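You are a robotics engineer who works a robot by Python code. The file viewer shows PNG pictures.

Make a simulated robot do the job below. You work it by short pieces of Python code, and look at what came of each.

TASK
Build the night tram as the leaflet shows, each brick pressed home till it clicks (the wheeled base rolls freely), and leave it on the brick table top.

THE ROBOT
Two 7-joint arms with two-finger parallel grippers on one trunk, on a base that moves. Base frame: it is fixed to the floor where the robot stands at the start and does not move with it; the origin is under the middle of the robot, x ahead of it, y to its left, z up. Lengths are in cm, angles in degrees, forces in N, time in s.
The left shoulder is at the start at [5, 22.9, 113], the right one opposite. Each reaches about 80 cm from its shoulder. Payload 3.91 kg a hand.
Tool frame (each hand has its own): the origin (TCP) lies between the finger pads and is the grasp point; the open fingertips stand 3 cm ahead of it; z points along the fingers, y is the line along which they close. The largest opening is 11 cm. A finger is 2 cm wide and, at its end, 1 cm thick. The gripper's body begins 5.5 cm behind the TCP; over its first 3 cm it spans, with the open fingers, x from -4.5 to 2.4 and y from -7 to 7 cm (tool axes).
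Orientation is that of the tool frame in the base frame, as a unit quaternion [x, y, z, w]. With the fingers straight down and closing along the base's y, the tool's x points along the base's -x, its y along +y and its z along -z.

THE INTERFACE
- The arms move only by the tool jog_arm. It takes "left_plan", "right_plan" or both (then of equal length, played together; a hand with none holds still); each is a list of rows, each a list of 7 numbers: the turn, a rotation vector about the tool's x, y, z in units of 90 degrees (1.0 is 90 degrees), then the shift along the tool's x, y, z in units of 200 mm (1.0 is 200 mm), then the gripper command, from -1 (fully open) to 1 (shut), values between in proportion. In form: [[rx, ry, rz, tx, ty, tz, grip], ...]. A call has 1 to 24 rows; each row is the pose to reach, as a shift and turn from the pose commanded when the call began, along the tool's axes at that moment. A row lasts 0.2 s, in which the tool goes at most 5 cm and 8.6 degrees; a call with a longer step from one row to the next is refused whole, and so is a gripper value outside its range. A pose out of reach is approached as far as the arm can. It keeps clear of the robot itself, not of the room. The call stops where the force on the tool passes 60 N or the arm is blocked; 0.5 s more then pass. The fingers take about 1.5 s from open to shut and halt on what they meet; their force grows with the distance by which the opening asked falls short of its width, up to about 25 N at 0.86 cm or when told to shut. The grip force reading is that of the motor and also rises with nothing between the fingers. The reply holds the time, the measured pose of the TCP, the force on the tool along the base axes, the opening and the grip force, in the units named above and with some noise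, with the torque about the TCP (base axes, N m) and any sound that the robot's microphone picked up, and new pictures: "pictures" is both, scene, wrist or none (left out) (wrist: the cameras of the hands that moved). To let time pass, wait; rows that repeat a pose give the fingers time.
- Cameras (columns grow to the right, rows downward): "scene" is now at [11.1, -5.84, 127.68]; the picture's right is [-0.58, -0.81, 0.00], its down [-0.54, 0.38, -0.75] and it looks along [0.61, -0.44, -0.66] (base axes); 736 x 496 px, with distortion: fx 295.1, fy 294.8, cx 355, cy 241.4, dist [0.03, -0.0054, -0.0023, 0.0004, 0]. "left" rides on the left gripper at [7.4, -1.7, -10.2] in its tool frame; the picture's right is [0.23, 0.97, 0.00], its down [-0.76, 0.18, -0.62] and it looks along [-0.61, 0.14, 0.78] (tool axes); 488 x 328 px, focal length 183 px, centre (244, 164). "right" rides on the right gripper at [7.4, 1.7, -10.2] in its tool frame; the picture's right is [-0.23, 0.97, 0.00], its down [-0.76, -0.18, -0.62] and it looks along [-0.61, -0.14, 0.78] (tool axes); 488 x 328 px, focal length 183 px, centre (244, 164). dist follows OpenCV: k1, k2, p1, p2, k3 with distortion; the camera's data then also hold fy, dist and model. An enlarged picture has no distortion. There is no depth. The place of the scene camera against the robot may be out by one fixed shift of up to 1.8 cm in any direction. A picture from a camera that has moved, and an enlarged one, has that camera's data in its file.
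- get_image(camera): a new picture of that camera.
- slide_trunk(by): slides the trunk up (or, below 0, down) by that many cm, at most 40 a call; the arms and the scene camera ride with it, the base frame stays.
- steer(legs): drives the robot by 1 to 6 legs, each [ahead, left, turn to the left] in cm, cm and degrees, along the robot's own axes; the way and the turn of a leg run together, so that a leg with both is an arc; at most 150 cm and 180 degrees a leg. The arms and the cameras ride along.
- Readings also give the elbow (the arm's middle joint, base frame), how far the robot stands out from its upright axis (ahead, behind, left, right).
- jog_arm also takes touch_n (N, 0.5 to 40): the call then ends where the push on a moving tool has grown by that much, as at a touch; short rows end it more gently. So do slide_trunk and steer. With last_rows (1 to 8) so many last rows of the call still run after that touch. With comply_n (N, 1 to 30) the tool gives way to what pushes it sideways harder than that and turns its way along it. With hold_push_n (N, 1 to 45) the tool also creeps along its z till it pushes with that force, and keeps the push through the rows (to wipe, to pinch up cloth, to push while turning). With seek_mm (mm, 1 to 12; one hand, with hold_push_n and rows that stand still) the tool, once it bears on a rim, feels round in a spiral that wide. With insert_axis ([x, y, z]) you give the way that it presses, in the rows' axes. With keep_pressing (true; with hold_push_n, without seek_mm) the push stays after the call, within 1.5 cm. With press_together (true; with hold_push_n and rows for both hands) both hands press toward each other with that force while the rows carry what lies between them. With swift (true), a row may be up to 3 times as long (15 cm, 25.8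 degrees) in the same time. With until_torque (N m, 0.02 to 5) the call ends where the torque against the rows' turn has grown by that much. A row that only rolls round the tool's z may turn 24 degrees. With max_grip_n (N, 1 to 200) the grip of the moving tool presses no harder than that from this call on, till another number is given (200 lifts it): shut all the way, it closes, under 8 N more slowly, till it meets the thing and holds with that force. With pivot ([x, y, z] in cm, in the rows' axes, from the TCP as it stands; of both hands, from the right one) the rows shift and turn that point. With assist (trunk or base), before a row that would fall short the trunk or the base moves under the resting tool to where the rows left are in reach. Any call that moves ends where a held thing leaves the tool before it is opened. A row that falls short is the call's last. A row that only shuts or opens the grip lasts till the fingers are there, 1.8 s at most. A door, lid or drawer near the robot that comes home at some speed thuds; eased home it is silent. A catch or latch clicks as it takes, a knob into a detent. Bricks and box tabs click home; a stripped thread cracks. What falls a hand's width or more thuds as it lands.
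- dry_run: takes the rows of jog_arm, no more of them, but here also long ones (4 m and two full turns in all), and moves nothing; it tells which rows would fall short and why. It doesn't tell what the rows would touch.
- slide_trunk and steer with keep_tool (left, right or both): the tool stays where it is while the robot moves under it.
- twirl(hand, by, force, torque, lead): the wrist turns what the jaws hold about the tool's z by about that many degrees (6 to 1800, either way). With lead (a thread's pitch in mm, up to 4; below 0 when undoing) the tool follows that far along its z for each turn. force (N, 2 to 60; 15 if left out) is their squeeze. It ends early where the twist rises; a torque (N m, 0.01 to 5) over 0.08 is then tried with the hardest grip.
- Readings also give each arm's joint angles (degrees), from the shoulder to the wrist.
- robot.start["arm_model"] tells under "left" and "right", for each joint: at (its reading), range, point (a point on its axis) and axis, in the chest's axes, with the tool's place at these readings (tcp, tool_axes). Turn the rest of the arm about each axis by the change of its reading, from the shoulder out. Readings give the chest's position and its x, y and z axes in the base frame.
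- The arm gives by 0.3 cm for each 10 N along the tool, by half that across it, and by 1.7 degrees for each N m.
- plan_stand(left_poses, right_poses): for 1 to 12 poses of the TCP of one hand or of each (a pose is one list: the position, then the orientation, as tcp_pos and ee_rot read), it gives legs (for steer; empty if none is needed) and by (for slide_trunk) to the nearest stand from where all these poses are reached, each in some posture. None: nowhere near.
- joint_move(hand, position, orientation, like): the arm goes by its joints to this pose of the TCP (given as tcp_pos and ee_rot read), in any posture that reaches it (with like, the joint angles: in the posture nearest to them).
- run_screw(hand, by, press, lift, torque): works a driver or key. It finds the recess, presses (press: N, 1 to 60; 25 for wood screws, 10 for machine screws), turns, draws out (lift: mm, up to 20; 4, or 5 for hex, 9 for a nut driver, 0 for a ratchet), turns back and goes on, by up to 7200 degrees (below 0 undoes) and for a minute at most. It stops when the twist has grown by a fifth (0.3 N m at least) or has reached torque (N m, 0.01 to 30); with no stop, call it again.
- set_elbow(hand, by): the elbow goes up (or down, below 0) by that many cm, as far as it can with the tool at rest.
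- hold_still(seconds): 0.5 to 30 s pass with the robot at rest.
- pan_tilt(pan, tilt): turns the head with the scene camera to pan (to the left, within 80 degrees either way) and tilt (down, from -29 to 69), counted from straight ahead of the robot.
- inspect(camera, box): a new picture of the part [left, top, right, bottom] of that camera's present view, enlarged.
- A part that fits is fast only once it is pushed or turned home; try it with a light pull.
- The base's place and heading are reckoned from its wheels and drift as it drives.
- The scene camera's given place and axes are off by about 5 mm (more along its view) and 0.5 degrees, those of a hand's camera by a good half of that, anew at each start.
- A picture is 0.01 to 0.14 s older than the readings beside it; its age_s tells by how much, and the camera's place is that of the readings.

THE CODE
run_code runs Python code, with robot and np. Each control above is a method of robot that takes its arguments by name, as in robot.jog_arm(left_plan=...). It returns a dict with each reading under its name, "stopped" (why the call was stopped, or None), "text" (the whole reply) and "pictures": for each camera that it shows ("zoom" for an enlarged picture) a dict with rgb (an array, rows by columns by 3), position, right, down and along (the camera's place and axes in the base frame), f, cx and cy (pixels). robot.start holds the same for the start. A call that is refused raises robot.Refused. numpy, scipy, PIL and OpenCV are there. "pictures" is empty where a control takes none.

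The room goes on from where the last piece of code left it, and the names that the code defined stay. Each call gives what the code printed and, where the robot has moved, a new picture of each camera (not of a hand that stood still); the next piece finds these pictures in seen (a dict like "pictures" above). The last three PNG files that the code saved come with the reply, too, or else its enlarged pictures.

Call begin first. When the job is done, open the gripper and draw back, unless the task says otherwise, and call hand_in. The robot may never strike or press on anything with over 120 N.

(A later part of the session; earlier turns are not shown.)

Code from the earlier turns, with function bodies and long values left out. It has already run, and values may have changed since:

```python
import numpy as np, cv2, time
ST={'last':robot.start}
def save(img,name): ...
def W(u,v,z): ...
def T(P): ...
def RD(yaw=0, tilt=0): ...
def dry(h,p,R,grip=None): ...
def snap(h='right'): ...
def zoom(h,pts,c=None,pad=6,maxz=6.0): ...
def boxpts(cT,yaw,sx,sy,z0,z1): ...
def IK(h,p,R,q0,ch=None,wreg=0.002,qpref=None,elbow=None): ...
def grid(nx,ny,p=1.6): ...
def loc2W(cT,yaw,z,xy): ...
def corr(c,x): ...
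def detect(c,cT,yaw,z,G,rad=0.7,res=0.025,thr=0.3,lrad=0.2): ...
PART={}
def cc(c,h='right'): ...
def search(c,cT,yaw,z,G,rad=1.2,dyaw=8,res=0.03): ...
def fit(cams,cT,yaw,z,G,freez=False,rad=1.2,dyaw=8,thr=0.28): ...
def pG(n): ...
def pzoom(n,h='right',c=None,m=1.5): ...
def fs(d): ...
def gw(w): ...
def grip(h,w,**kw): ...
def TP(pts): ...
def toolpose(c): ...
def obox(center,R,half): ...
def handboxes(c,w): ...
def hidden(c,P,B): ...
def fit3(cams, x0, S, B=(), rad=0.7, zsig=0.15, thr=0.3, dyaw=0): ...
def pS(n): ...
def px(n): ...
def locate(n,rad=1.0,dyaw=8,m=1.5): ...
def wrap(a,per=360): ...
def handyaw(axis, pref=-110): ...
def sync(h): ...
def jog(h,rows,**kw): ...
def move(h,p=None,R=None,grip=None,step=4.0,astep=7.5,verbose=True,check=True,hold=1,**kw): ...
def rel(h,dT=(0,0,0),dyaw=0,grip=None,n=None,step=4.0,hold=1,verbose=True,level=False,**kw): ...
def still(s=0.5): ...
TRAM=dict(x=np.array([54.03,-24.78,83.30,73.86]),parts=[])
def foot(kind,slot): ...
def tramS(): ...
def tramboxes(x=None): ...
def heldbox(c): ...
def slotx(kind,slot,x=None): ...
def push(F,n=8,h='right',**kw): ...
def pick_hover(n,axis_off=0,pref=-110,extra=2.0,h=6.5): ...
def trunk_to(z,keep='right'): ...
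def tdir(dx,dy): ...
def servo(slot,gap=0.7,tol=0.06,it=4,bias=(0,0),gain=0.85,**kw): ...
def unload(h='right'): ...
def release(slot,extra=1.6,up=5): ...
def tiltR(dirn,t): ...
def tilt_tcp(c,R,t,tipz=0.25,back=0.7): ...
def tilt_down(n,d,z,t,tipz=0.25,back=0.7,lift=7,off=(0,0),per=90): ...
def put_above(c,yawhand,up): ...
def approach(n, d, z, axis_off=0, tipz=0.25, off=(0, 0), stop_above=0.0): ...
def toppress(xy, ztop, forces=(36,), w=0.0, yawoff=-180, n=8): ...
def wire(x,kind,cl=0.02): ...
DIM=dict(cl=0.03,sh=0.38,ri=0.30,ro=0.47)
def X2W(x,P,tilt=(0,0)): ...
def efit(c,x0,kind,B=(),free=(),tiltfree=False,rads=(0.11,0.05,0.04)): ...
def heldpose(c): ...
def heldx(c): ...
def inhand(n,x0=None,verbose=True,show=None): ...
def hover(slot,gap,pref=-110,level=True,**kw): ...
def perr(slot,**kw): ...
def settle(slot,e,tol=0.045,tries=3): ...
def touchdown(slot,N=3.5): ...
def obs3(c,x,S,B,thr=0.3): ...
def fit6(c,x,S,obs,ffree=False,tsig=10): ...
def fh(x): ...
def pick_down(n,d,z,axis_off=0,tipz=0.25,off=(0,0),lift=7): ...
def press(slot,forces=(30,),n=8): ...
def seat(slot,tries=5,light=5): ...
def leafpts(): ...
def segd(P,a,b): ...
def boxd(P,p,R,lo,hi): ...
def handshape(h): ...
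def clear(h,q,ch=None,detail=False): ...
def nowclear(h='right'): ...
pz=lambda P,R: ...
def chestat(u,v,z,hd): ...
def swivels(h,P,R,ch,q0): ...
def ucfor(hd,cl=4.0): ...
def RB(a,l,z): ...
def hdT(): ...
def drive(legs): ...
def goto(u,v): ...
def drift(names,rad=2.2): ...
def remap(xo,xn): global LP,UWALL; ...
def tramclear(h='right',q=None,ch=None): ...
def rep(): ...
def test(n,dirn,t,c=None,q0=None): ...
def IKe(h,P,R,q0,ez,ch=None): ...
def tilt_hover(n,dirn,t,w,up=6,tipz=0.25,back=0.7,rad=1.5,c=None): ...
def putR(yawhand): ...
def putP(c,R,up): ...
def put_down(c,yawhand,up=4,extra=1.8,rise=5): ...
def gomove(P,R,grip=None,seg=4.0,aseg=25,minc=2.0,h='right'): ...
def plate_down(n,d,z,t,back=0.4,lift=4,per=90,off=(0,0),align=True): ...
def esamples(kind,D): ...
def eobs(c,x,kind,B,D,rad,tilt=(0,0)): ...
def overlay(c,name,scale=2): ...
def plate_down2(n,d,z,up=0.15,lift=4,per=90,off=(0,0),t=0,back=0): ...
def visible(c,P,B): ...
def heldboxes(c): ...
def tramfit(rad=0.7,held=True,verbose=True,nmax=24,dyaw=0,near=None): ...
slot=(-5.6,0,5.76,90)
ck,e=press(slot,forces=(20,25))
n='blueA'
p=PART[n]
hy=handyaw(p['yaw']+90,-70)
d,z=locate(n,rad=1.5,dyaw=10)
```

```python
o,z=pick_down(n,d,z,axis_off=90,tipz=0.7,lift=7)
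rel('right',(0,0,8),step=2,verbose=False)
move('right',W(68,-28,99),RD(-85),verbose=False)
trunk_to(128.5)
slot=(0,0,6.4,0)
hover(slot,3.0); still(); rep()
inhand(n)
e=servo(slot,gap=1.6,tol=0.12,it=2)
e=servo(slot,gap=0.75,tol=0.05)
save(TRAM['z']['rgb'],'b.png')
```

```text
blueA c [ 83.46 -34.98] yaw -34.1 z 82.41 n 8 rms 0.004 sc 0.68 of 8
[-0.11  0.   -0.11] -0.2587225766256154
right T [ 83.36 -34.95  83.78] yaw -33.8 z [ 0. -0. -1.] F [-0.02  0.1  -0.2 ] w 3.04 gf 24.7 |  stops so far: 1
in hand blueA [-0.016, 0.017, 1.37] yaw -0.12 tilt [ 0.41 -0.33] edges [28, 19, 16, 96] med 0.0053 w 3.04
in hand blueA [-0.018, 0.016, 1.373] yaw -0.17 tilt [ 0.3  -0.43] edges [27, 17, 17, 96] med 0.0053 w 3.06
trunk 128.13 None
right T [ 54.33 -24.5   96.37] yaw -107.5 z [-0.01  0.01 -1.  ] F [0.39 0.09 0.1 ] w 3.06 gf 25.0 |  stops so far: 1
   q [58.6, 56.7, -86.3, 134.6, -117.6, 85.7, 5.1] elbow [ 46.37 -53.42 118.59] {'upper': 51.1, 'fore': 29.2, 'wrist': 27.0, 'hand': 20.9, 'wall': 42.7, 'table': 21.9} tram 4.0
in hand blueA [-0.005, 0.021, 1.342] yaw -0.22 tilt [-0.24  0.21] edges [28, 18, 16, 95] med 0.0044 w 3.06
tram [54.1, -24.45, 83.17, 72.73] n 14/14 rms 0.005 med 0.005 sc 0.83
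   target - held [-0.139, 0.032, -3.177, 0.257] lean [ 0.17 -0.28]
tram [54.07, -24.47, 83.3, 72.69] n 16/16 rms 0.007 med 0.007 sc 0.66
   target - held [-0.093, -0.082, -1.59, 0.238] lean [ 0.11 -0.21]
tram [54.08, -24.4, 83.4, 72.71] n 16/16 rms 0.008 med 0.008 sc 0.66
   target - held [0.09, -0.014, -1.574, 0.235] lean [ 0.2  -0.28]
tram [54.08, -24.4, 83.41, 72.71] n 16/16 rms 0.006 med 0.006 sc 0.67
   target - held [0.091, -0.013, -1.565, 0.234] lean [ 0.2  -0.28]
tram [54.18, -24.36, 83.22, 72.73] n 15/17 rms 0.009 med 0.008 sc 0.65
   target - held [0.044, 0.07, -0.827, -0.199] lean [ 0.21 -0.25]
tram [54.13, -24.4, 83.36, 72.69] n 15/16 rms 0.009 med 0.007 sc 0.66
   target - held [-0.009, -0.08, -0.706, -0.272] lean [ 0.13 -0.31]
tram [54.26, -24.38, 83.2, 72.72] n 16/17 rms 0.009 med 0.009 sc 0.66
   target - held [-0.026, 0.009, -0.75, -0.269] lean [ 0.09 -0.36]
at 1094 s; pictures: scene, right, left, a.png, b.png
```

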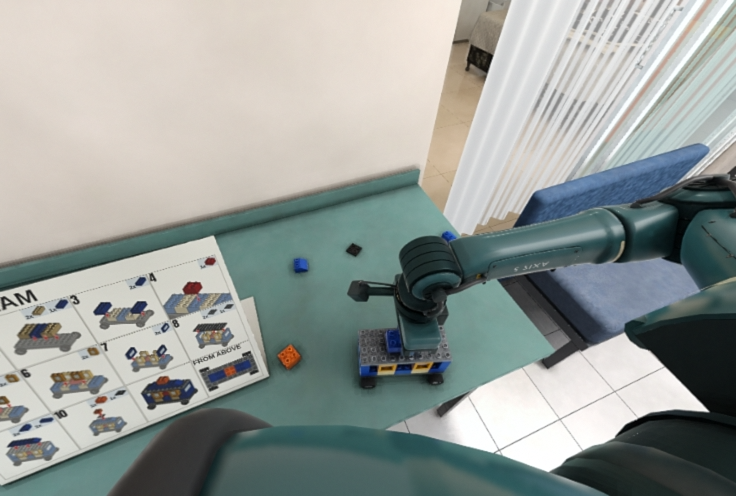

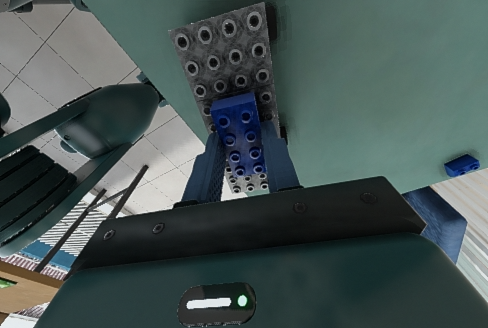

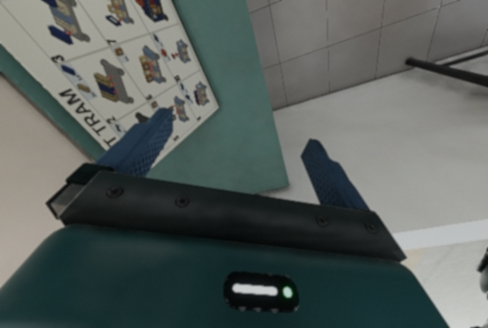

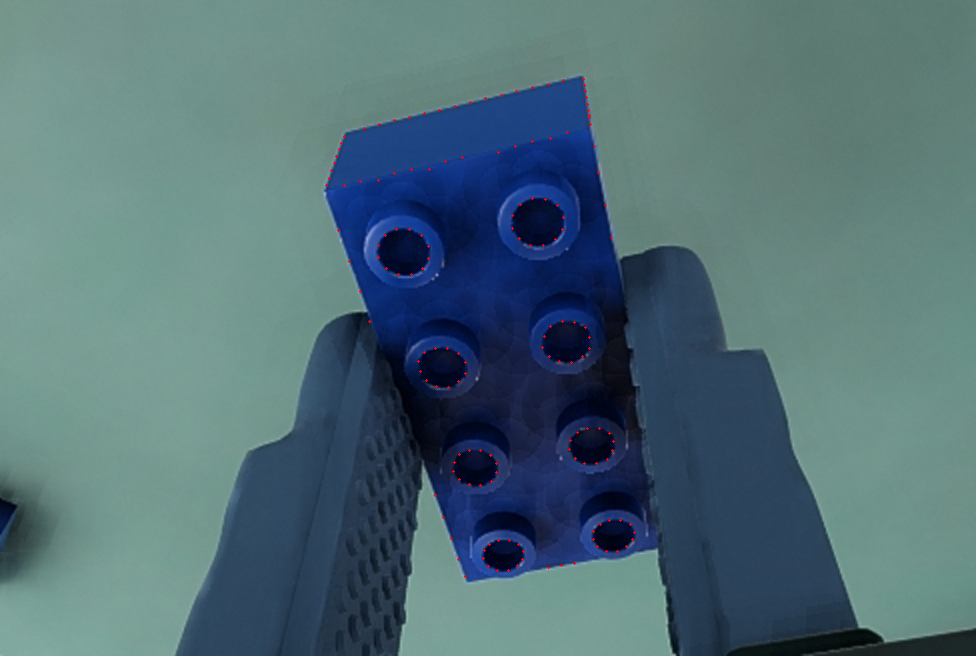

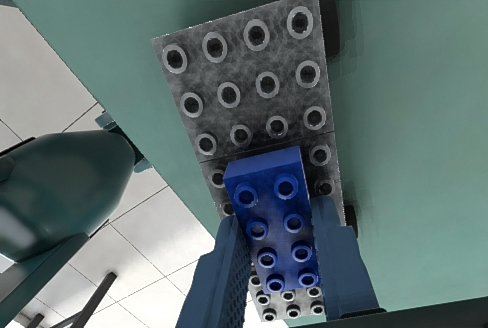

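```python
e=seat(slot,tries=7); print(e)
ck,e=press(slot,forces=(26,))
print(ck,e)
```

```text
touch: True
tram [54.13, -24.42, 83.25, 72.89] n 17/15 rms 0.007 med 0.009 sc 0.66
   target - held [-0.017, -0.001, -0.386, -0.045] lean [ 0.17 -0.31]
right T [ 54.11 -24.45  93.68] yaw -106.9 z [-0.01  0.01 -1.  ] F [-0.63  0.05  5.5 ] w 3.06 gf 25.3 |  stops so far: 1
tram [54.16, -24.39, 83.24, 72.86] n 17/17 rms 0.007 med 0.007 sc 0.66
   target - held [-0.021, 0.0, -0.366, -0.069] lean [ 0.07 -0.28]
unloaded F [1.7, -1.7, 1.6] [ 54.1  -24.42  93.68]
   target - held [0.015, -0.033, -0.519, -0.133] lean [ 0.16 -0.31]
touch: True
tram [54.05, -24.41, 83.37, 72.87] n 17/16 rms 0.010 med 0.011 sc 0.66
   target - held [-0.02, 0.0, -0.396, -0.08] lean [ 0.25 -0.26]
right T [ 54.15 -24.39  93.78] yaw -106.8 z [-0.    0.01 -1.  ] F [ 2.13 -1.54  4.8 ] w 3.06 gf 25.7 |  stops so far: 1
tram [54.3, -24.3, 83.2, 72.95] n 17/17 rms 0.008 med 0.007 sc 0.66
   target - held [-0.016, -0.001, -0.379, -0.042] lean [-0.11 -0.17]
unloaded F [1.7, -0.4, 0.8] [ 54.09 -24.4   93.7 ]
   target - held [0.086, -0.103, -0.82, -0.091] lean [ 0.12 -0.3 ]
touch: True
tram [54.2, -24.44, 83.26, 72.89] n 17/17 rms 0.009 med 0.008 sc 0.66
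   target - held [-0.018, -0.0, -0.366, -0.046] lean [ 0.22 -0.21]
right T [ 54.2  -24.58  93.73] yaw -106.8 z [-0.01  0.01 -1.  ] F [-1.34 -0.43  4.8 ] w 3.06 gf 24.7 |  stops so far: 1
tram [54.19, -24.48, 83.29, 73.03] n 17/17 rms 0.010 med 0.007 sc 0.66
   target - held [-0.021, -0.001, -0.362, -0.057] lean [ 0.1  -0.22]
unloaded F [-0.2, 0.0, 2.2] [ 54.2  -24.57  93.73]
   target - held [-0.078, -0.167, -0.685, -0.068] lean [ 0.06 -0.29]
touch: True
tram [54.01, -24.67, 83.34, 72.79] n 15/16 rms 0.008 med 0.007 sc 0.66
   target - held [-0.025, -0.084, -0.564, -0.101] lean [ 0.12 -0.23]
   target - held [0.047, -0.008, -1.013, -0.061] lean [ 0.14 -0.36]
touch: True
tram [54.05, -24.6, 83.3, 72.78] n 17/17 rms 0.008 med 0.008 sc 0.66
   target - held [-0.023, -0.001, -0.395, -0.09] lean [ 0.12 -0.24]
right T [ 54.21 -24.72  93.66] yaw -106.8 z [-0.    0.01 -1.  ] F [-0.27 -0.17  4.2 ] w 3.06 gf 25.1 |  stops so far: 1
tram [54.06, -24.59, 83.29, 72.78] n 17/17 rms 0.008 med 0.008 sc 0.66
   target - held [-0.02, 0.0, -0.376, -0.083] lean [ 0.04 -0.2 ]
unloaded F [-0.3, -0.1, 4.2] [ 54.21 -24.72  93.66]
   target - held [-0.026, -0.017, -0.567, -0.092] lean [ 0.19 -0.34]
touch: True
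tram [54.05, -24.72, 83.31, 72.84] n 17/17 rms 0.010 med 0.009 sc 0.66
   target - held [-0.019, -0.001, -0.381, -0.066] lean [ 0.19 -0.28]
right T [ 54.07 -24.65  93.71] yaw -106.8 z [-0.01  0.01 -1.  ] F [-1.13  0.86  5.6 ] w 3.06 gf 24.9 |  stops so far: 1
tram [54.07, -24.71, 83.3, 72.92] n 17/17 rms 0.008 med 0.007 sc 0.66
   target - held [-0.02, -0.001, -0.369, -0.024] lean [ 0.08 -0.24]
unloaded F [0.0, -0.3, 2.8] [ 54.06 -24.64  93.71]
   target - held [0.021, 0.039, -0.741, 0.124] lean [ 0.2  -0.26]
touch: True
tram [54.19, -24.67, 83.22, 72.94] n 17/17 rms 0.009 med 0.009 sc 0.66
   target - held [-0.015, 0.001, -0.385, -0.009] lean [ 0.05 -0.32]
right T [ 54.07 -24.54  93.68] yaw -106.8 z [-0.01  0.01 -1.  ] F [0.49 0.12 4.8 ] w 3.06 gf 25.4 |  stops so far: 1
tram [54.07, -24.58, 83.19, 73.07] n 17/15 rms 0.008 med 0.006 sc 0.65
   target - held [-0.017, -0.001, -0.363, -0.009] lean [ 0.   -0.24]
unloaded F [-0.4, 1.4, 3.0] [ 54.13 -24.54  93.69]
   target - held [0.052, -0.108, -0.735, 0.018] lean [ 0.1  -0.35]
touch: True
tram [54.18, -24.81, 83.28, 72.93] n 17/17 rms 0.007 med 0.006 sc 0.65
   target - held [-0.022, -0.003, -0.46, 0.022] lean [-0.03 -0.26]
Traceback (most recent call last):
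  File "code152", line 1, in <module>
    e=seat(slot,tries=7); print(e)
  File "code84", line 24, in seat
    raise Exception('not seated')
Exception: not seated
at 1134 s; pictures: scene, 2318_zoom.png, 2322_zoom.png, 2326_zoom.png
```

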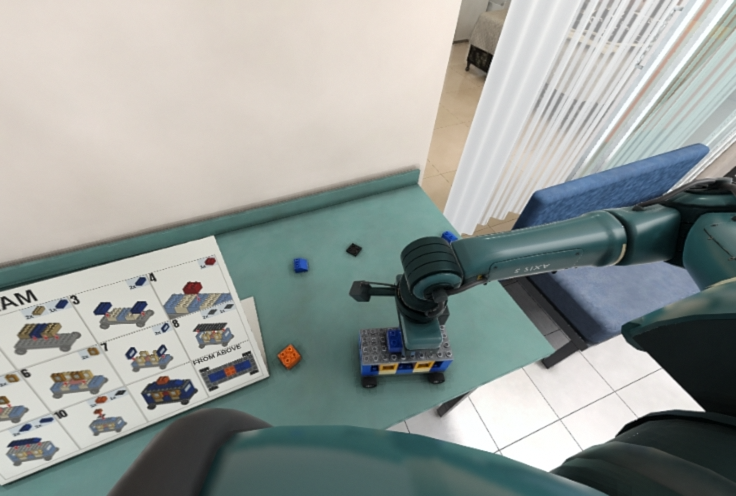

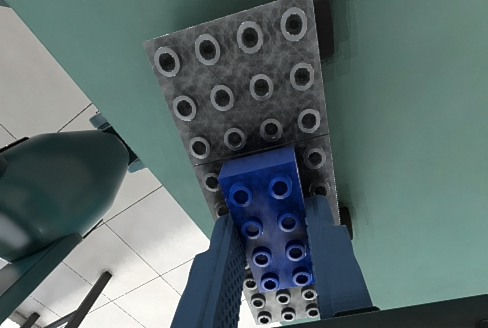

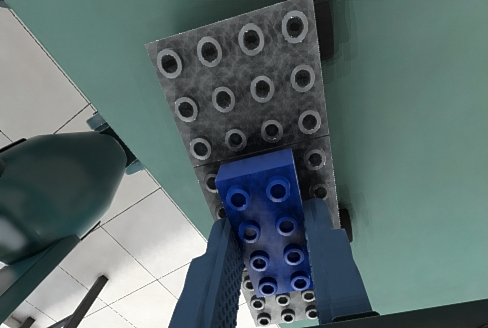

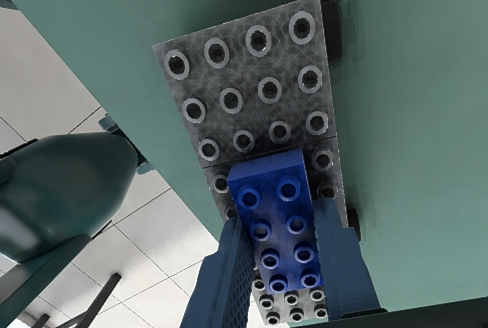

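```python
r=push(8,n=6); e=perr(slot)
assert np.hypot(e[0],e[1])<0.05 and e[2]>-0.4
ck,e=press(slot,forces=(26,))
print(ck,e)
```

```text
right T [ 54.27 -24.7   93.62] yaw -106.8 z [-0.01  0.01 -1.  ] F [ 0.32 -0.03  7.9 ] w 3.06 gf 24.6 |  stops so far: 1
tram [54.2, -24.66, 83.2, 73.01] n 17/17 rms 0.007 med 0.008 sc 0.66
   target - held [-0.018, -0.001, -0.352, -0.012] lean [-0.05 -0.28]
right T [ 54.2  -24.44  93.29] yaw -106.7 z [ 0.    0.01 -1.  ] F [-1.31  0.71 25.6 ] w 3.06 gf 24.7 |  heard: click stops so far: 1
unloaded F [0.0, -1.0, -0.2] [ 54.27 -24.61  93.42]
tram [54.14, -24.65, 83.47, 72.85] n 17/15 rms 0.009 med 0.008 sc 0.67
   target - held [-0.02, -0.019, 0.006, -0.082] lean [-0.11 -0.35]
True [-0.02 -0.02  0.01 -0.08]
at 1140 s; pictures: scene, right, 2330_zoom.png, 2336_zoom.png
```

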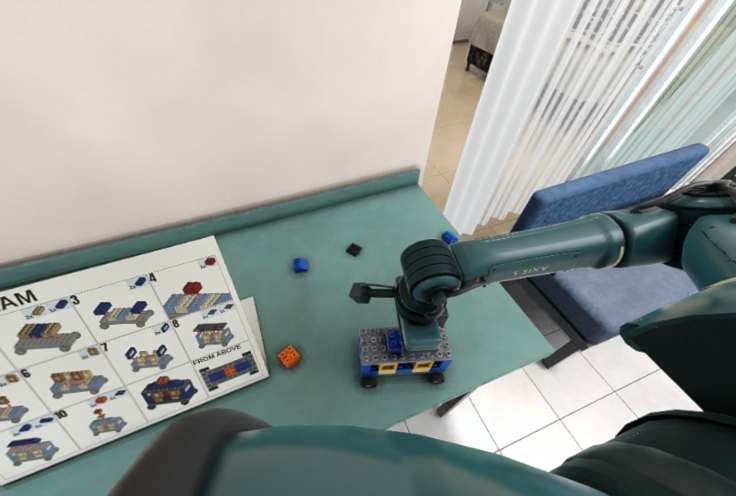

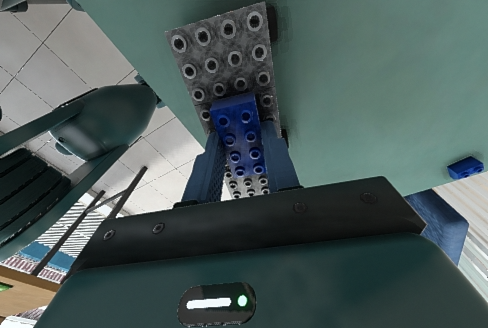

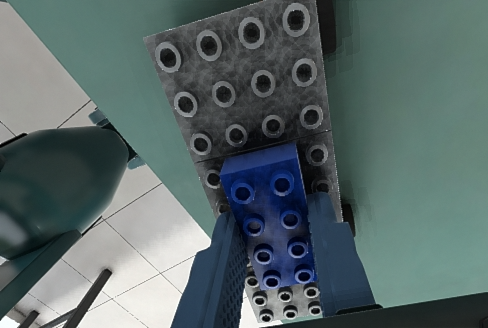

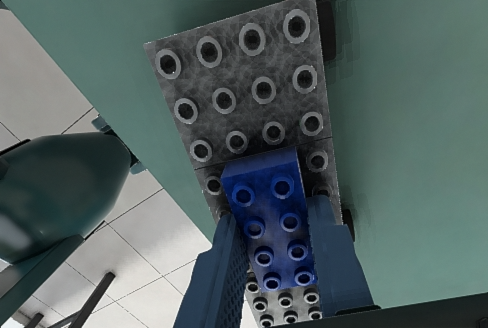

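```python
release(slot,extra=1.6,up=5)
n='slope2'; p=PART[n]
rel('right',(0,0,2),verbose=False)
gomove(W(70,-22,100),RD(-100),grip=gw(5.2))
trunk_to(117)
hy=handyaw(p['yaw'],-100); print(hy,dry('right',W(*p['c'],83.5),RD(hy)))
for zz in (89,83.6):
    q,e=IK('right',W(*p['c'],zz),RD(hy),ST['last']['right_joint angles']); print(q,e,clear('right',q,None,True),tramclear('right',q))
```

```text
right T [ 54.28 -24.54  98.32] yaw -106.8 z [-0.01  0.   -1.  ] F [ 0.08  0.53 -0.6 ] w 4.65 gf 0.2 |  stops so far: 1
tram [54.21, -24.65, 83.3, 72.96] n 34/34 rms 0.007 med 0.008 sc 0.59
right T [ 69.98 -21.81 100.03] yaw -99.9 z [-0. -0. -1.] F [-0.75 -0.29  0.1 ] w 5.17 gf 0.1 |  stops so far: 1
   q [69.4, 40.2, -80.7, 103.0, -106.0, 89.5, -19.1] elbow [ 53.79 -47.14 119.64] {'upper': 47.3, 'fore': 21.4, 'wrist': 19.0, 'hand': 13.7, 'wall': 27.2, 'table': 25.4} tram 9.1
   least clearance 13.7
trunk 117.37 None
-99.25243171332636 every row is in reach
[  76.73    5.01  -82.05   48.1  -104.33   86.13  -38.65] 0.00246051023115568 {'upper': 27.4, 'fore': 9.5, 'wrist': 9.2, 'hand': 8.8, 'wall': 13.0, 'table': 14.5} 13.6
[  72.29    2.25  -83.71   41.51 -105.95   80.42  -41.68] 0.003208842246597294 {'upper': 25.8, 'fore': 9.8, 'wrist': 9.7, 'hand': 10.6, 'wall': 13.0, 'table': 9.1} 11.0
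at 1150 s; pictures: scene, right, left, 2342_zoom.png
```

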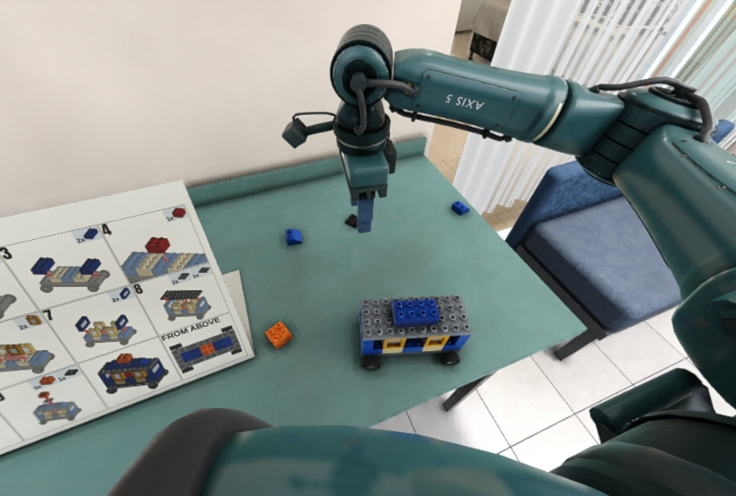

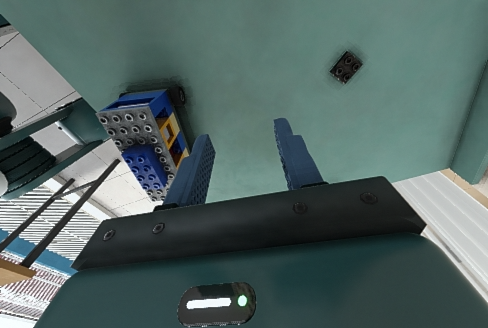

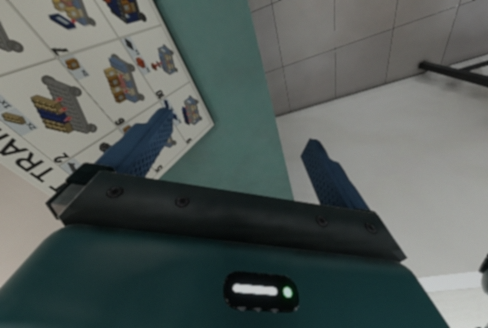

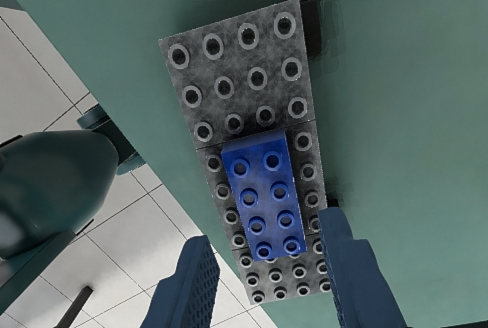

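```python
gomove(W(*p['c'],88),RD(hy),grip=gw(5.2))
still(); d,z=locate(n,rad=1.5,dyaw=10)
o=efit(z,d['x'],'slope',handboxes(z,5.2)); print(o['x'],o['n'],o['med'])
img=cv2.resize(z['rgb'],None,fx=2,fy=2,interpolation=cv2.INTER_CUBIC)
for q in o['uv']: cv2.circle(img,(int(round(q[0]*2+0.5)),int(round(q[1]*2+0.5))),1,(255,0,0),-1)
save(img,'a.png'); print(DIM)
```

```text
right T [ 84.24 -11.13  87.72] yaw -99.1 z [ 0.  0. -1.] F [-0.05  0.19  0.3 ] w 5.17 gf 0.2 |  stops so far: 1
   q [75.3, 5.1, -81.5, 47.9, -105.6, 85.2, -38.9] elbow [ 60.85 -29.67 109.87] {'upper': 27.4, 'fore': 9.5, 'wrist': 9.3, 'hand': 9.2, 'wall': 13.0, 'table': 13.3} tram 12.8
   least clearance 7.1
slope2 c [ 84.27 -10.69] yaw 170.7 z 82.36 n 2 rms 0.001 sc 0.63 of 2
[ 84.31 -10.65  82.5  170.61] [58, 26, 16, 24] 0.008433798980156858
{'cl': 0.028, 'sh': 0.4, 'ri': 0.297, 'ro': 0.47, 'lip': 0.64, 'top': 0.8}
at 1157 s; pictures: scene, right, a.png
```

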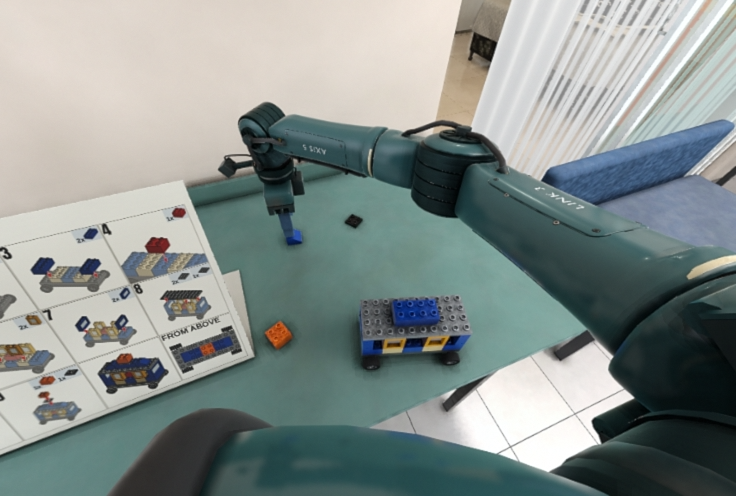

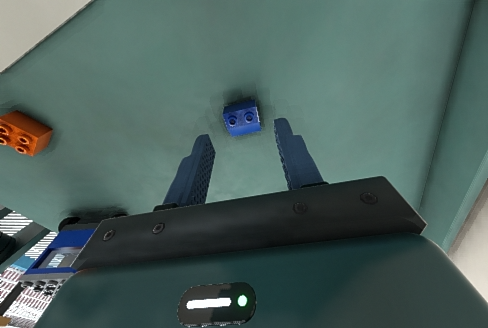

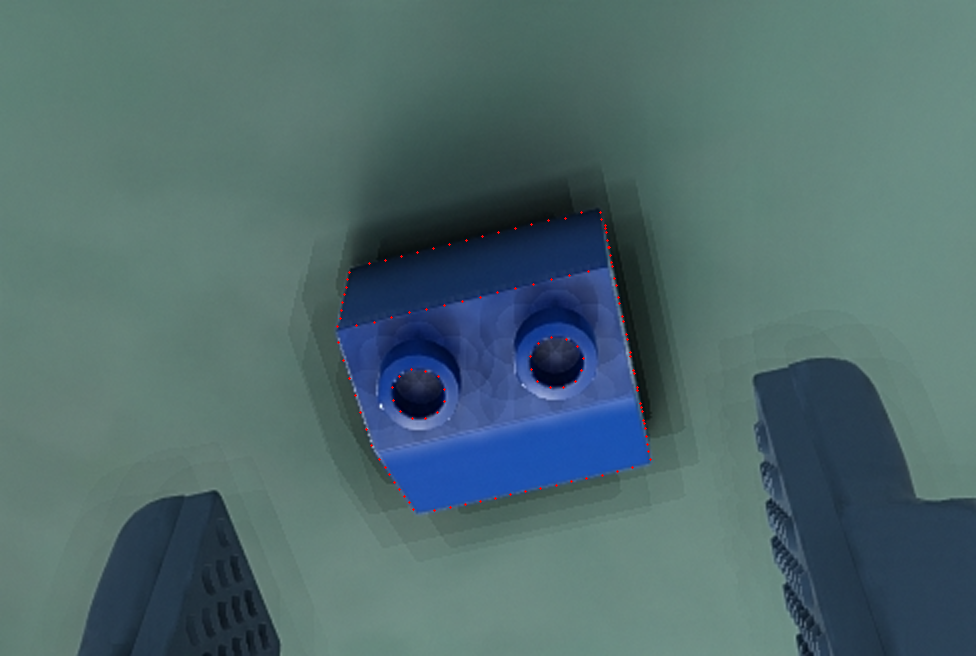

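```python
p.update(c=d['c'],yaw=d['yaw'])
o,z=pick_down(n,d,z,axis_off=0,tipz=0.62,off=(-0.65,0),lift=7)
B=handboxes(z,ST['last']['right_grip_width'])
for fr in [('lip',),('lip','top'),('lip','top','cl')]:
    o2=efit(z,o['x'],'slope',B,free=fr,tiltfree=True); print(o2['x']-o['x'],o2['tilt'],o2['D'],o2['med'],o2['n'])
```

```text
slope2 c [ 84.37 -10.71] yaw 170.8 z 82.35 n 2 rms 0.000 sc 0.56 of 2
[-0.02 -0.07 -0.32] -0.14642751160192802
right T [ 84.21 -11.38  83.88] yaw -99.3 z [ 0.  0. -1.] F [-0.02  0.51 -0.3 ] w 3.06 gf 24.8 |  stops so far: 1
in hand slope2 [0.566, 0.054, 1.331] yaw -90.28 tilt [ 0.65 -0.28] edges [30, 15, 16, 24] med 0.0024 w 3.06
in hand slope2 [0.523, 0.037, 1.394] yaw -90.06 tilt [0.39 0.01] edges [31, 16, 16, 24] med 0.0049 w 3.06
[-0.01 -0.02 -0.03 -0.07] [0.16 0.02] {'cl': 0.028, 'sh': 0.4, 'ri': 0.297, 'ro': 0.47, 'lip': np.float64(0.6703501762098446), 'top': 0.8} 0.0033350047448759065 [31, 16, 16, 24]
[-0.01 -0.02 -0.03 -0.1 ] [ 0.17 -0.02] {'cl': 0.028, 'sh': 0.4, 'ri': 0.297, 'ro': 0.47, 'lip': np.float64(0.6705803817468432), 'top': np.float64(0.7333352128950696)} 0.00314926583934543 [31, 16, 16, 24]
[-0.01 -0.01 -0.03 -0.11] [ 0.18 -0.03] {'cl': np.float64(0.02893950718867224), 'sh': 0.4, 'ri': 0.297, 'ro': 0.47, 'lip': np.float64(0.6704282509077466), 'top': np.float64(0.7325848010548496)} 0.0031320301494664887 [31, 16, 16, 24]
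at 1162 s; pictures: scene, right, a.png
```

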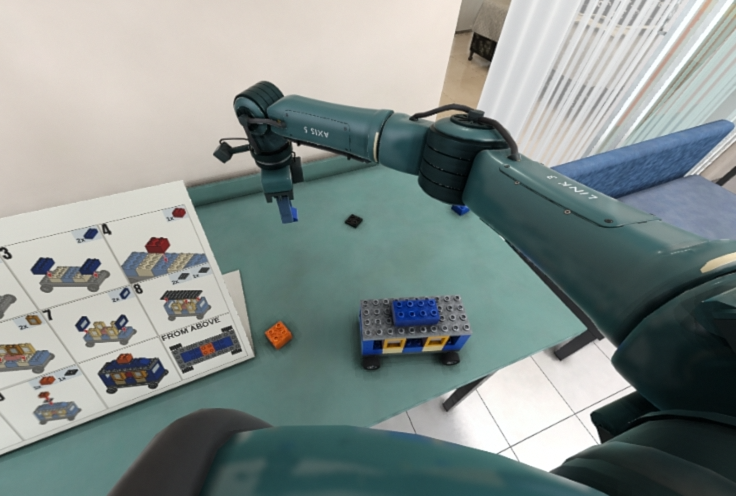

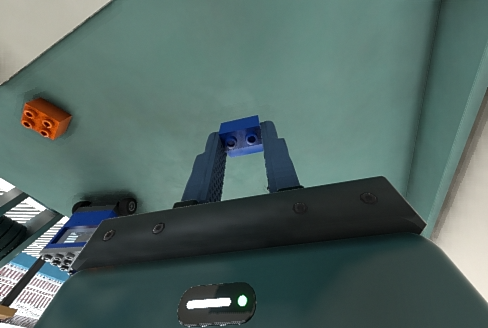

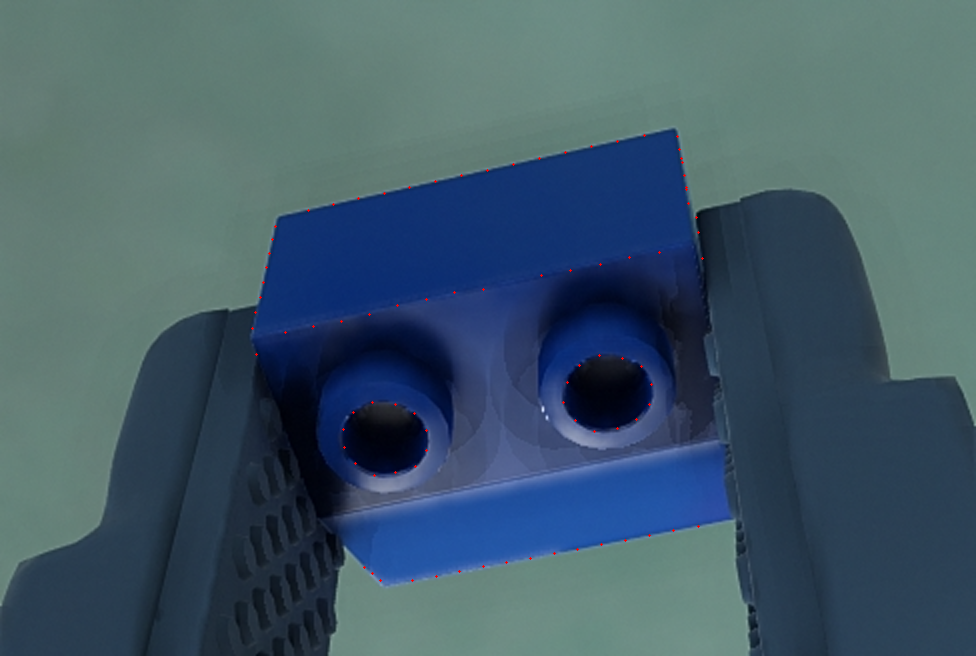

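```python
DIM['lip']=0.67; DIM['top']=0.75
gomove(W(80,-16,100),RD(-100))
move('right',W(66,-26,101),RD(-105),verbose=False)
trunk_to(129)
slot=(-4.0,0,6.4,90)
t=slotx('slope',slot); move('right',W(t[0]-0.2,t[1]-0.6,99.5),RD(-107),verbose=False)
hover(slot,3.2); still(); rep()
inhand(n)
e=servo(slot,gap=2.7,tol=0.12,it=2,bias=(-0.3,0))
e=servo(slot,gap=1.2,tol=0.12,it=2,bias=(-0.25,0))
e=servo(slot,gap=0.75,tol=0.05,bias=(-0.04,0))
save(TRAM['z']['rgb'],'b.png')
```

```text
right T [ 80.01 -15.97 100.01] yaw -99.9 z [ 0.  0. -1.] F [-0.22  0.46  0.  ] w 3.06 gf 24.8 |  stops so far: 1
   q [83.9, 20.8, -77.0, 74.3, -98.5, 98.8, -28.4] elbow [ 60.02 -37.87 114.64] {'upper': 36.3, 'fore': 16.2, 'wrist': 13.2, 'hand': 8.9, 'wall': 17.3, 'table': 25.5} tram 16.3
   least clearance 8.4
trunk 128.21 None
right T [ 52.87 -29.    96.69] yaw -106.7 z [ 0.01  0.01 -1.  ] F [-0.78 -0.19 -0.4 ] w 3.05 gf 25.0 |  stops so far: 1
   q [54.3, 68.2, -83.2, 138.6, -119.0, 81.9, -2.3] elbow [ 41.22 -56.73 120.58] {'upper': 51.5, 'fore': 33.7, 'wrist': 31.5, 'hand': 25.5, 'wall': 44.4, 'table': 22.2} tram 4.3
in hand slope2 [0.506, 0.034, 1.429] yaw -90.05 tilt [-0.22  0.03] edges [32, 16, 16, 24] med 0.0028 w 3.05
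tram [54.24, -24.64, 83.24, 72.96] n 16/16 rms 0.010 med 0.009 sc 0.62
   target - held [0.087, 0.073, -3.349, -0.215] lean [-0.09 -0.2 ]
tram [54.19, -24.65, 83.34, 73.0] n 16/16 rms 0.013 med 0.011 sc 0.60
   target - held [0.179, 0.246, -2.689, 0.292] lean [-0.09 -0.25]
tram [54.19, -24.65, 83.33, 73.01] n 16/16 rms 0.013 med 0.012 sc 0.61
   target - held [0.18, 0.244, -2.697, 0.303] lean [-0.09 -0.25]
tram [54.19, -24.6, 83.29, 73.0] n 16/17 rms 0.010 med 0.013 sc 0.58
   target - held [-0.011, 0.27, -1.053, -0.164] lean [-0.02 -0.23]
tram [54.19, -24.6, 83.29, 73.0] n 16/16 rms 0.009 med 0.011 sc 0.58
   target - held [-0.009, 0.268, -1.054, -0.164] lean [-0.02 -0.23]
tram [54.15, -24.65, 83.18, 73.1] n 15/15 rms 0.006 med 0.008 sc 0.62
   target - held [-0.015, 0.048, -0.82, -0.158] lean [ 0.01 -0.33]
at 1175 s; pictures: scene, right, left, b.png
```

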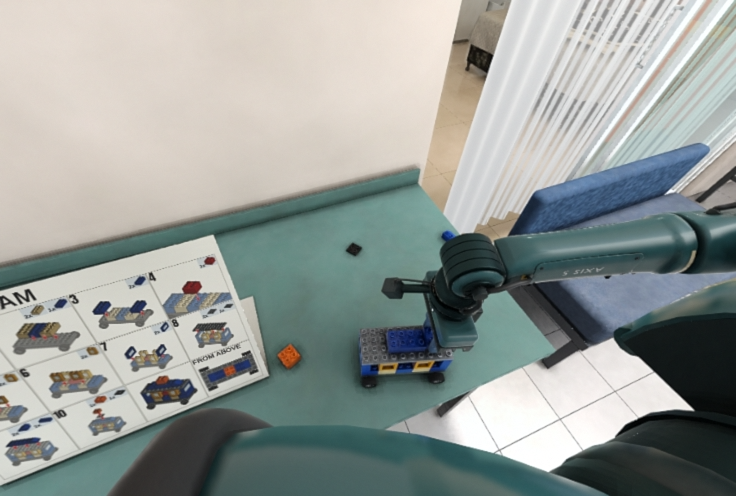

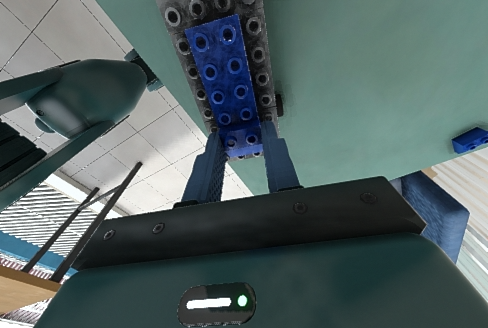

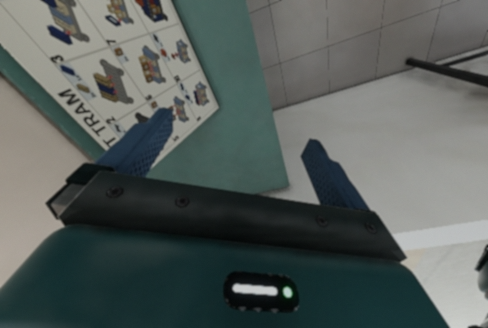

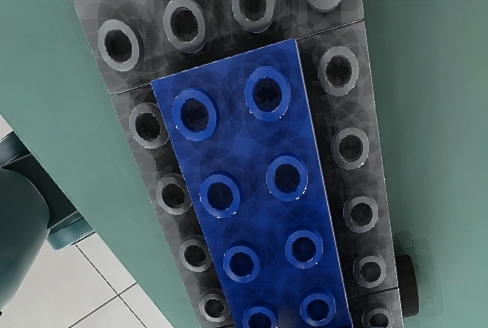

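```python
def seat2(slot,tries=6,light=5):
    e=touchdown(slot)
    for i in range(tries):
        if np.hypot(e[0],e[1])<0.075 and abs(e[3])<0.8:
            r=push(light,n=5); e=perr(slot)
            if (e[2]>-0.36 and np.hypot(e[0],e[1])<0.075) or (e[2]>-0.395 and np.hypot(e[0],e[1])<0.035): return e
            unload()
        rel('right',(0,0,0.4),n=1,hold=1,verbose=False)
        e=perr(slot,verbose=False)
        rel('right',(e[0]*0.8,e[1]*0.8,0),e[3]*0.5 if abs(e[3])>0.3 else 0,n=1,hold=2,verbose=False)
        r=rel('right',(0,0,-0.9),n=12,touch_n=3.5,verbose=False); print('touch:',bool(r['stopped']))
        e=perr(slot)
    raise Exception('not seated')
e=seat2(slot); print(e)
```

```text
touch: True
tram [54.19, -24.75, 83.19, 72.96] n 15/16 rms 0.008 med 0.010 sc 0.60
   target - held [0.011, 0.007, -0.357, -0.142] lean [ 0.   -0.24]
right T [ 52.77 -28.91  93.83] yaw -106.8 z [ 0.01  0.01 -1.  ] F [-0.14  0.58  5.3 ] w 3.05 gf 25.3 |  stops so far: 1
tram [54.19, -24.75, 83.2, 72.95] n 15/15 rms 0.008 med 0.010 sc 0.62
   target - held [0.01, 0.007, -0.34, -0.184] lean [-0.06 -0.26]
[ 0.01  0.01 -0.34 -0.18]
at 1179 s; pictures: scene, right, 2423_zoom.png, 2426_zoom.png
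```

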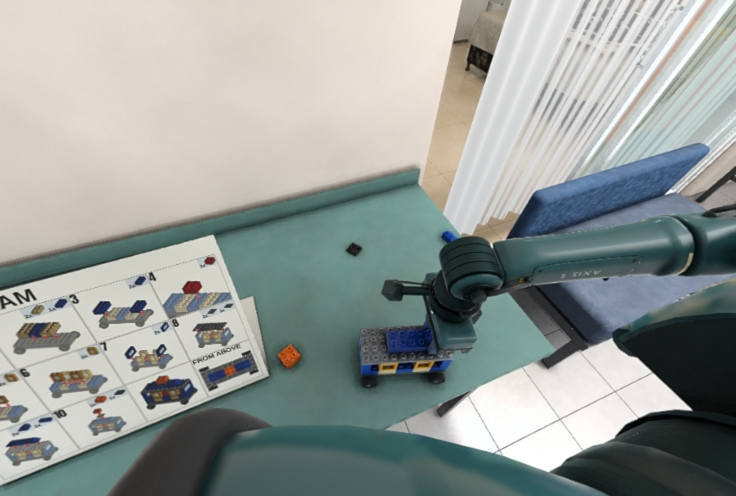

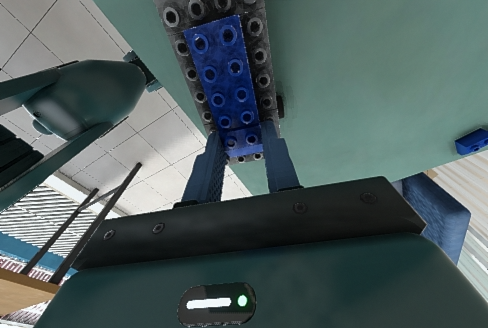

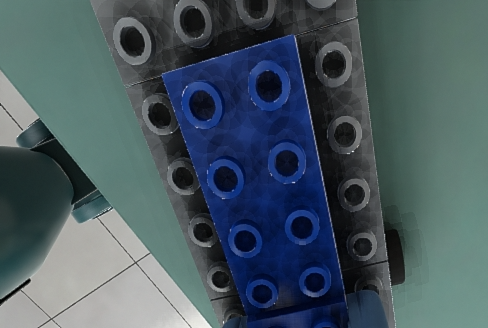

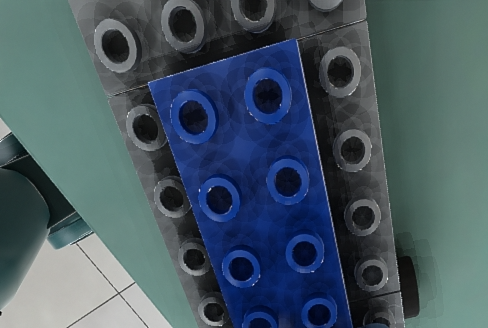

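```python
ck,e=press(slot,forces=(18,24))
print(ck,e)
if ck and abs(e[2])<0.1:
    release(slot,extra=1.6,up=5)
    save(TRAM['z']['rgb'],'a.png')
    n='slope1'; p=PART[n]; p['yaw']=190.0
    rel('right',(0,0,2),verbose=False)
    gomove(W(70,-42,100),RD(-170),grip=gw(5.2))
    trunk_to(119)
    for hy in (-215,-260):
        print(hy,dry('right',W(*p['c'],88),RD(hy)))
        q,e=IK('right',W(*p['c'],88),RD(hy),ST['last']['right_joint angles']); print(q,e,clear('right',q,None,True),tramclear('right',q))
```

```text
right T [ 52.83 -28.78  93.47] yaw -106.7 z [ 0.01  0.01 -1.  ] F [-0.68 -0.58 18.1 ] w 3.06 gf 25.1 |  heard: click stops so far: 1
unloaded F [0.3, -0.6, 4.2] [ 52.78 -29.09  93.52]
tram [54.16, -24.61, 83.26, 72.97] n 16/15 rms 0.011 med 0.013 sc 0.62
   target - held [0.003, -0.0, -0.038, -0.236] lean [-0.08 -0.17]
True [ 0.   -0.   -0.04 -0.24]
right T [ 52.79 -29.    98.24] yaw -106.8 z [ 0.01  0.01 -1.  ] F [ 0.34 -0.12  0.4 ] w 4.65 gf 0.0 |  stops so far: 1
tram [54.15, -24.73, 83.31, 72.85] n 25/26 rms 0.009 med 0.011 sc 0.61
right T [ 70.03 -41.94  99.83] yaw -170.3 z [-0.  0. -1.] F [-0.   -0.41 -0.2 ] w 5.15 gf 0.0 |  stops so far: 1
   q [62.5, 65.3, -71.8, 98.8, -102.0, 84.7, 21.9] elbow [ 43.91 -55.96 121.74] {'upper': 51.4, 'fore': 39.7, 'wrist': 38.2, 'hand': 35.6, 'wall': 23.9, 'table': 25.2} tram 15.3
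   least clearance 23.9
trunk 119.05 None
-215 every row is in reach
[  65.18   52.87  -69.77   60.52 -102.85   82.81   40.26] 0.0008103796378613474 {'upper': 47.1, 'fore': 47.3, 'wrist': 47.1, 'hand': 44.8, 'wall': 17.1, 'table': 13.5} 20.2
-260 every row is in reach
[  64.04   52.6   -67.56   60.5  -104.11   83.56   85.08] 0.0009069046982472367 {'upper': 47.0, 'fore': 47.3, 'wrist': 47.1, 'hand': 47.0, 'wall': 18.4, 'table': 13.5} 20.0
at 1193 s; pictures: scene, right, left, a.png
```

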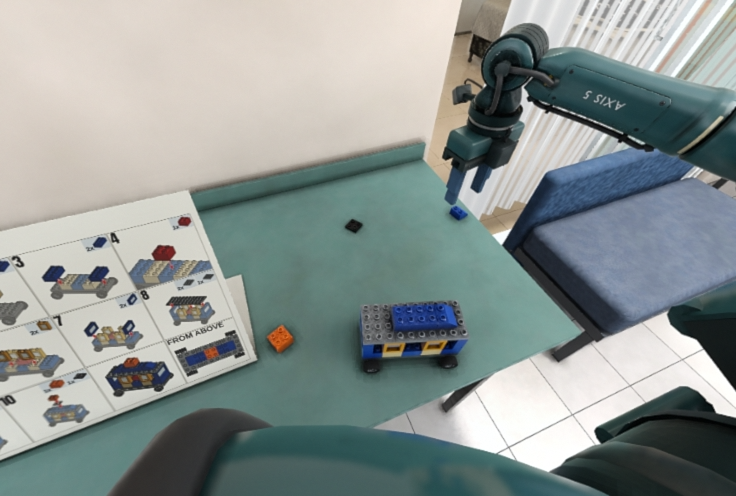

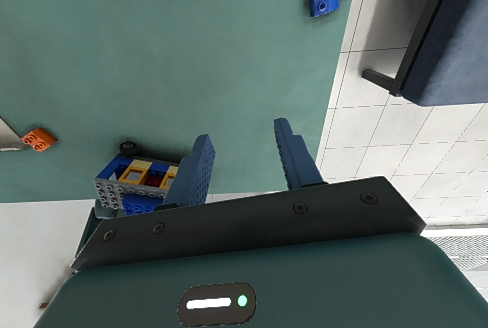

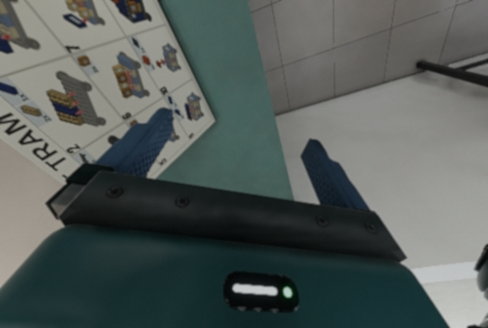

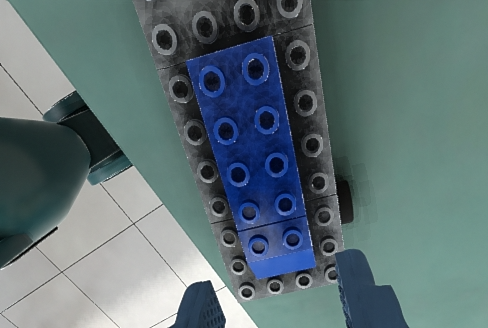

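```python
gomove(W(77,-49,94),RD(-260),grip=gw(5.2))
still()
c=cc(snap()); z=cc(zoom('right',boxpts(p['c'],0,9,9,80,82.5),c)); save(z['rgb'],'a.png')
d,z=locate(n,rad=1.5,dyaw=20)
```

```text
right T [ 77.05 -48.83  93.93] yaw 100.1 z [-0. -0. -1.] F [-0.63  0.88 -0.5 ] w 5.15 gf 0.0 |  stops so far: 1
   q [67.0, 57.4, -65.4, 74.1, -103.1, 91.6, 93.4] elbow [ 47.51 -53.96 112.62] {'upper': 47.5, 'fore': 44.9, 'wrist': 44.3, 'hand': 43.8, 'wall': 20.2, 'table': 19.4} tram 21.6
   least clearance 19.4
slope1 c [ 79.08 -51.34] yaw 192.9 z 82.33 n 2 rms 0.001 sc 0.69 of 2
at 1197 s; pictures: scene, right, a.png
```

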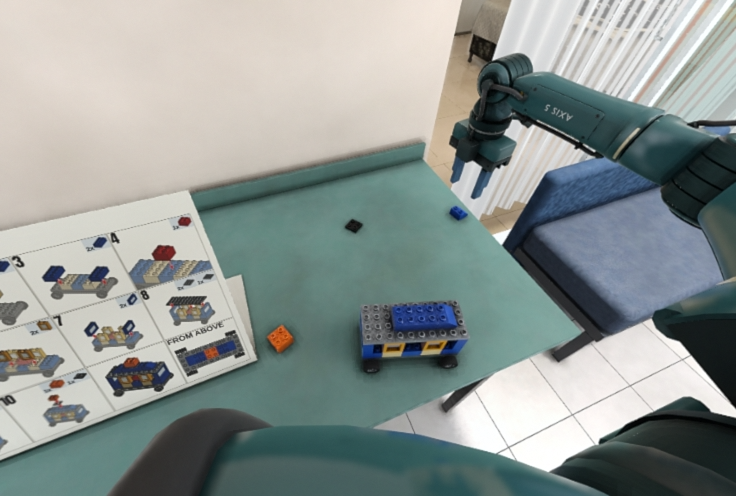

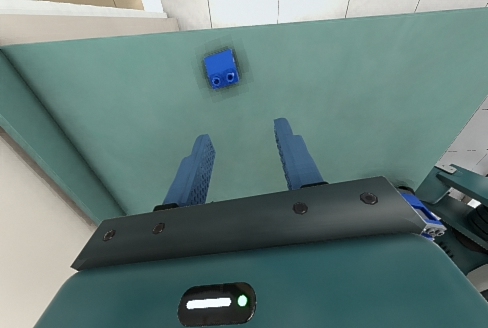

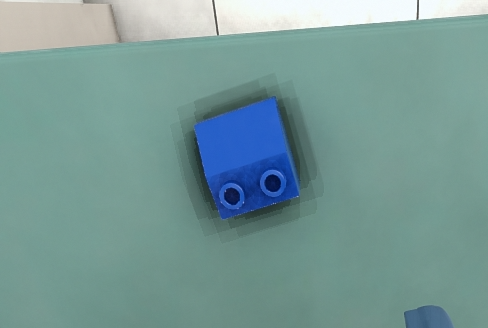

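```python
p.update(c=d['c'],yaw=d['yaw'])
hy=handyaw(p['yaw'],-260)
gomove(W(p['c'][0]+0.15,p['c'][1]-0.6,88),RD(hy),grip=gw(5.2)); still()
d,z=locate(n,rad=1.0,dyaw=5); p.update(c=d['c'],yaw=d['yaw'])
o,z=pick_down(n,d,z,axis_off=0,tipz=0.55,off=(0.65,0),lift=7)
```

```text
right T [ 79.15 -51.88  88.03] yaw 103.1 z [-0. -0. -1.] F [ 0.14 -0.58  0.5 ] w 5.15 gf 0.0 |  stops so far: 1
   q [64.1, 51.7, -66.7, 58.3, -104.9, 83.7, 80.6] elbow [ 49.11 -51.46 110.88] {'upper': 47.0, 'fore': 47.7, 'wrist': 47.6, 'hand': 47.2, 'wall': 18.0, 'table': 13.5} tram 19.8
   least clearance 13.5
slope1 c [ 79.25 -51.28] yaw 192.8 z 82.37 n 2 rms 0.001 sc 0.73 of 2
slope1 c [ 79.08 -51.24] yaw 192.7 z 82.31 n 2 rms 0.000 sc 0.70 of 2
[-0.08  0.09 -0.15] -0.3321918403122197
right T [ 79.06 -51.99  83.71] yaw 102.6 z [ 0. -0. -1.] F [-0.36  0.63  0.9 ] w 3.07 gf 24.4 |  stops so far: 1
in hand slope1 [-0.593, 0.025, 1.263] yaw 90.28 tilt [ 0.18 -0.35] edges [17, 1, 0, 24] med 0.0056 w 3.07
in hand slope1 [-0.604, 0.024, 1.284] yaw 89.26 tilt [0.27 0.91] edges [16, 2, 0, 24] med 0.0042 w 3.03
at 1205 s; pictures: scene, right, a.png
```

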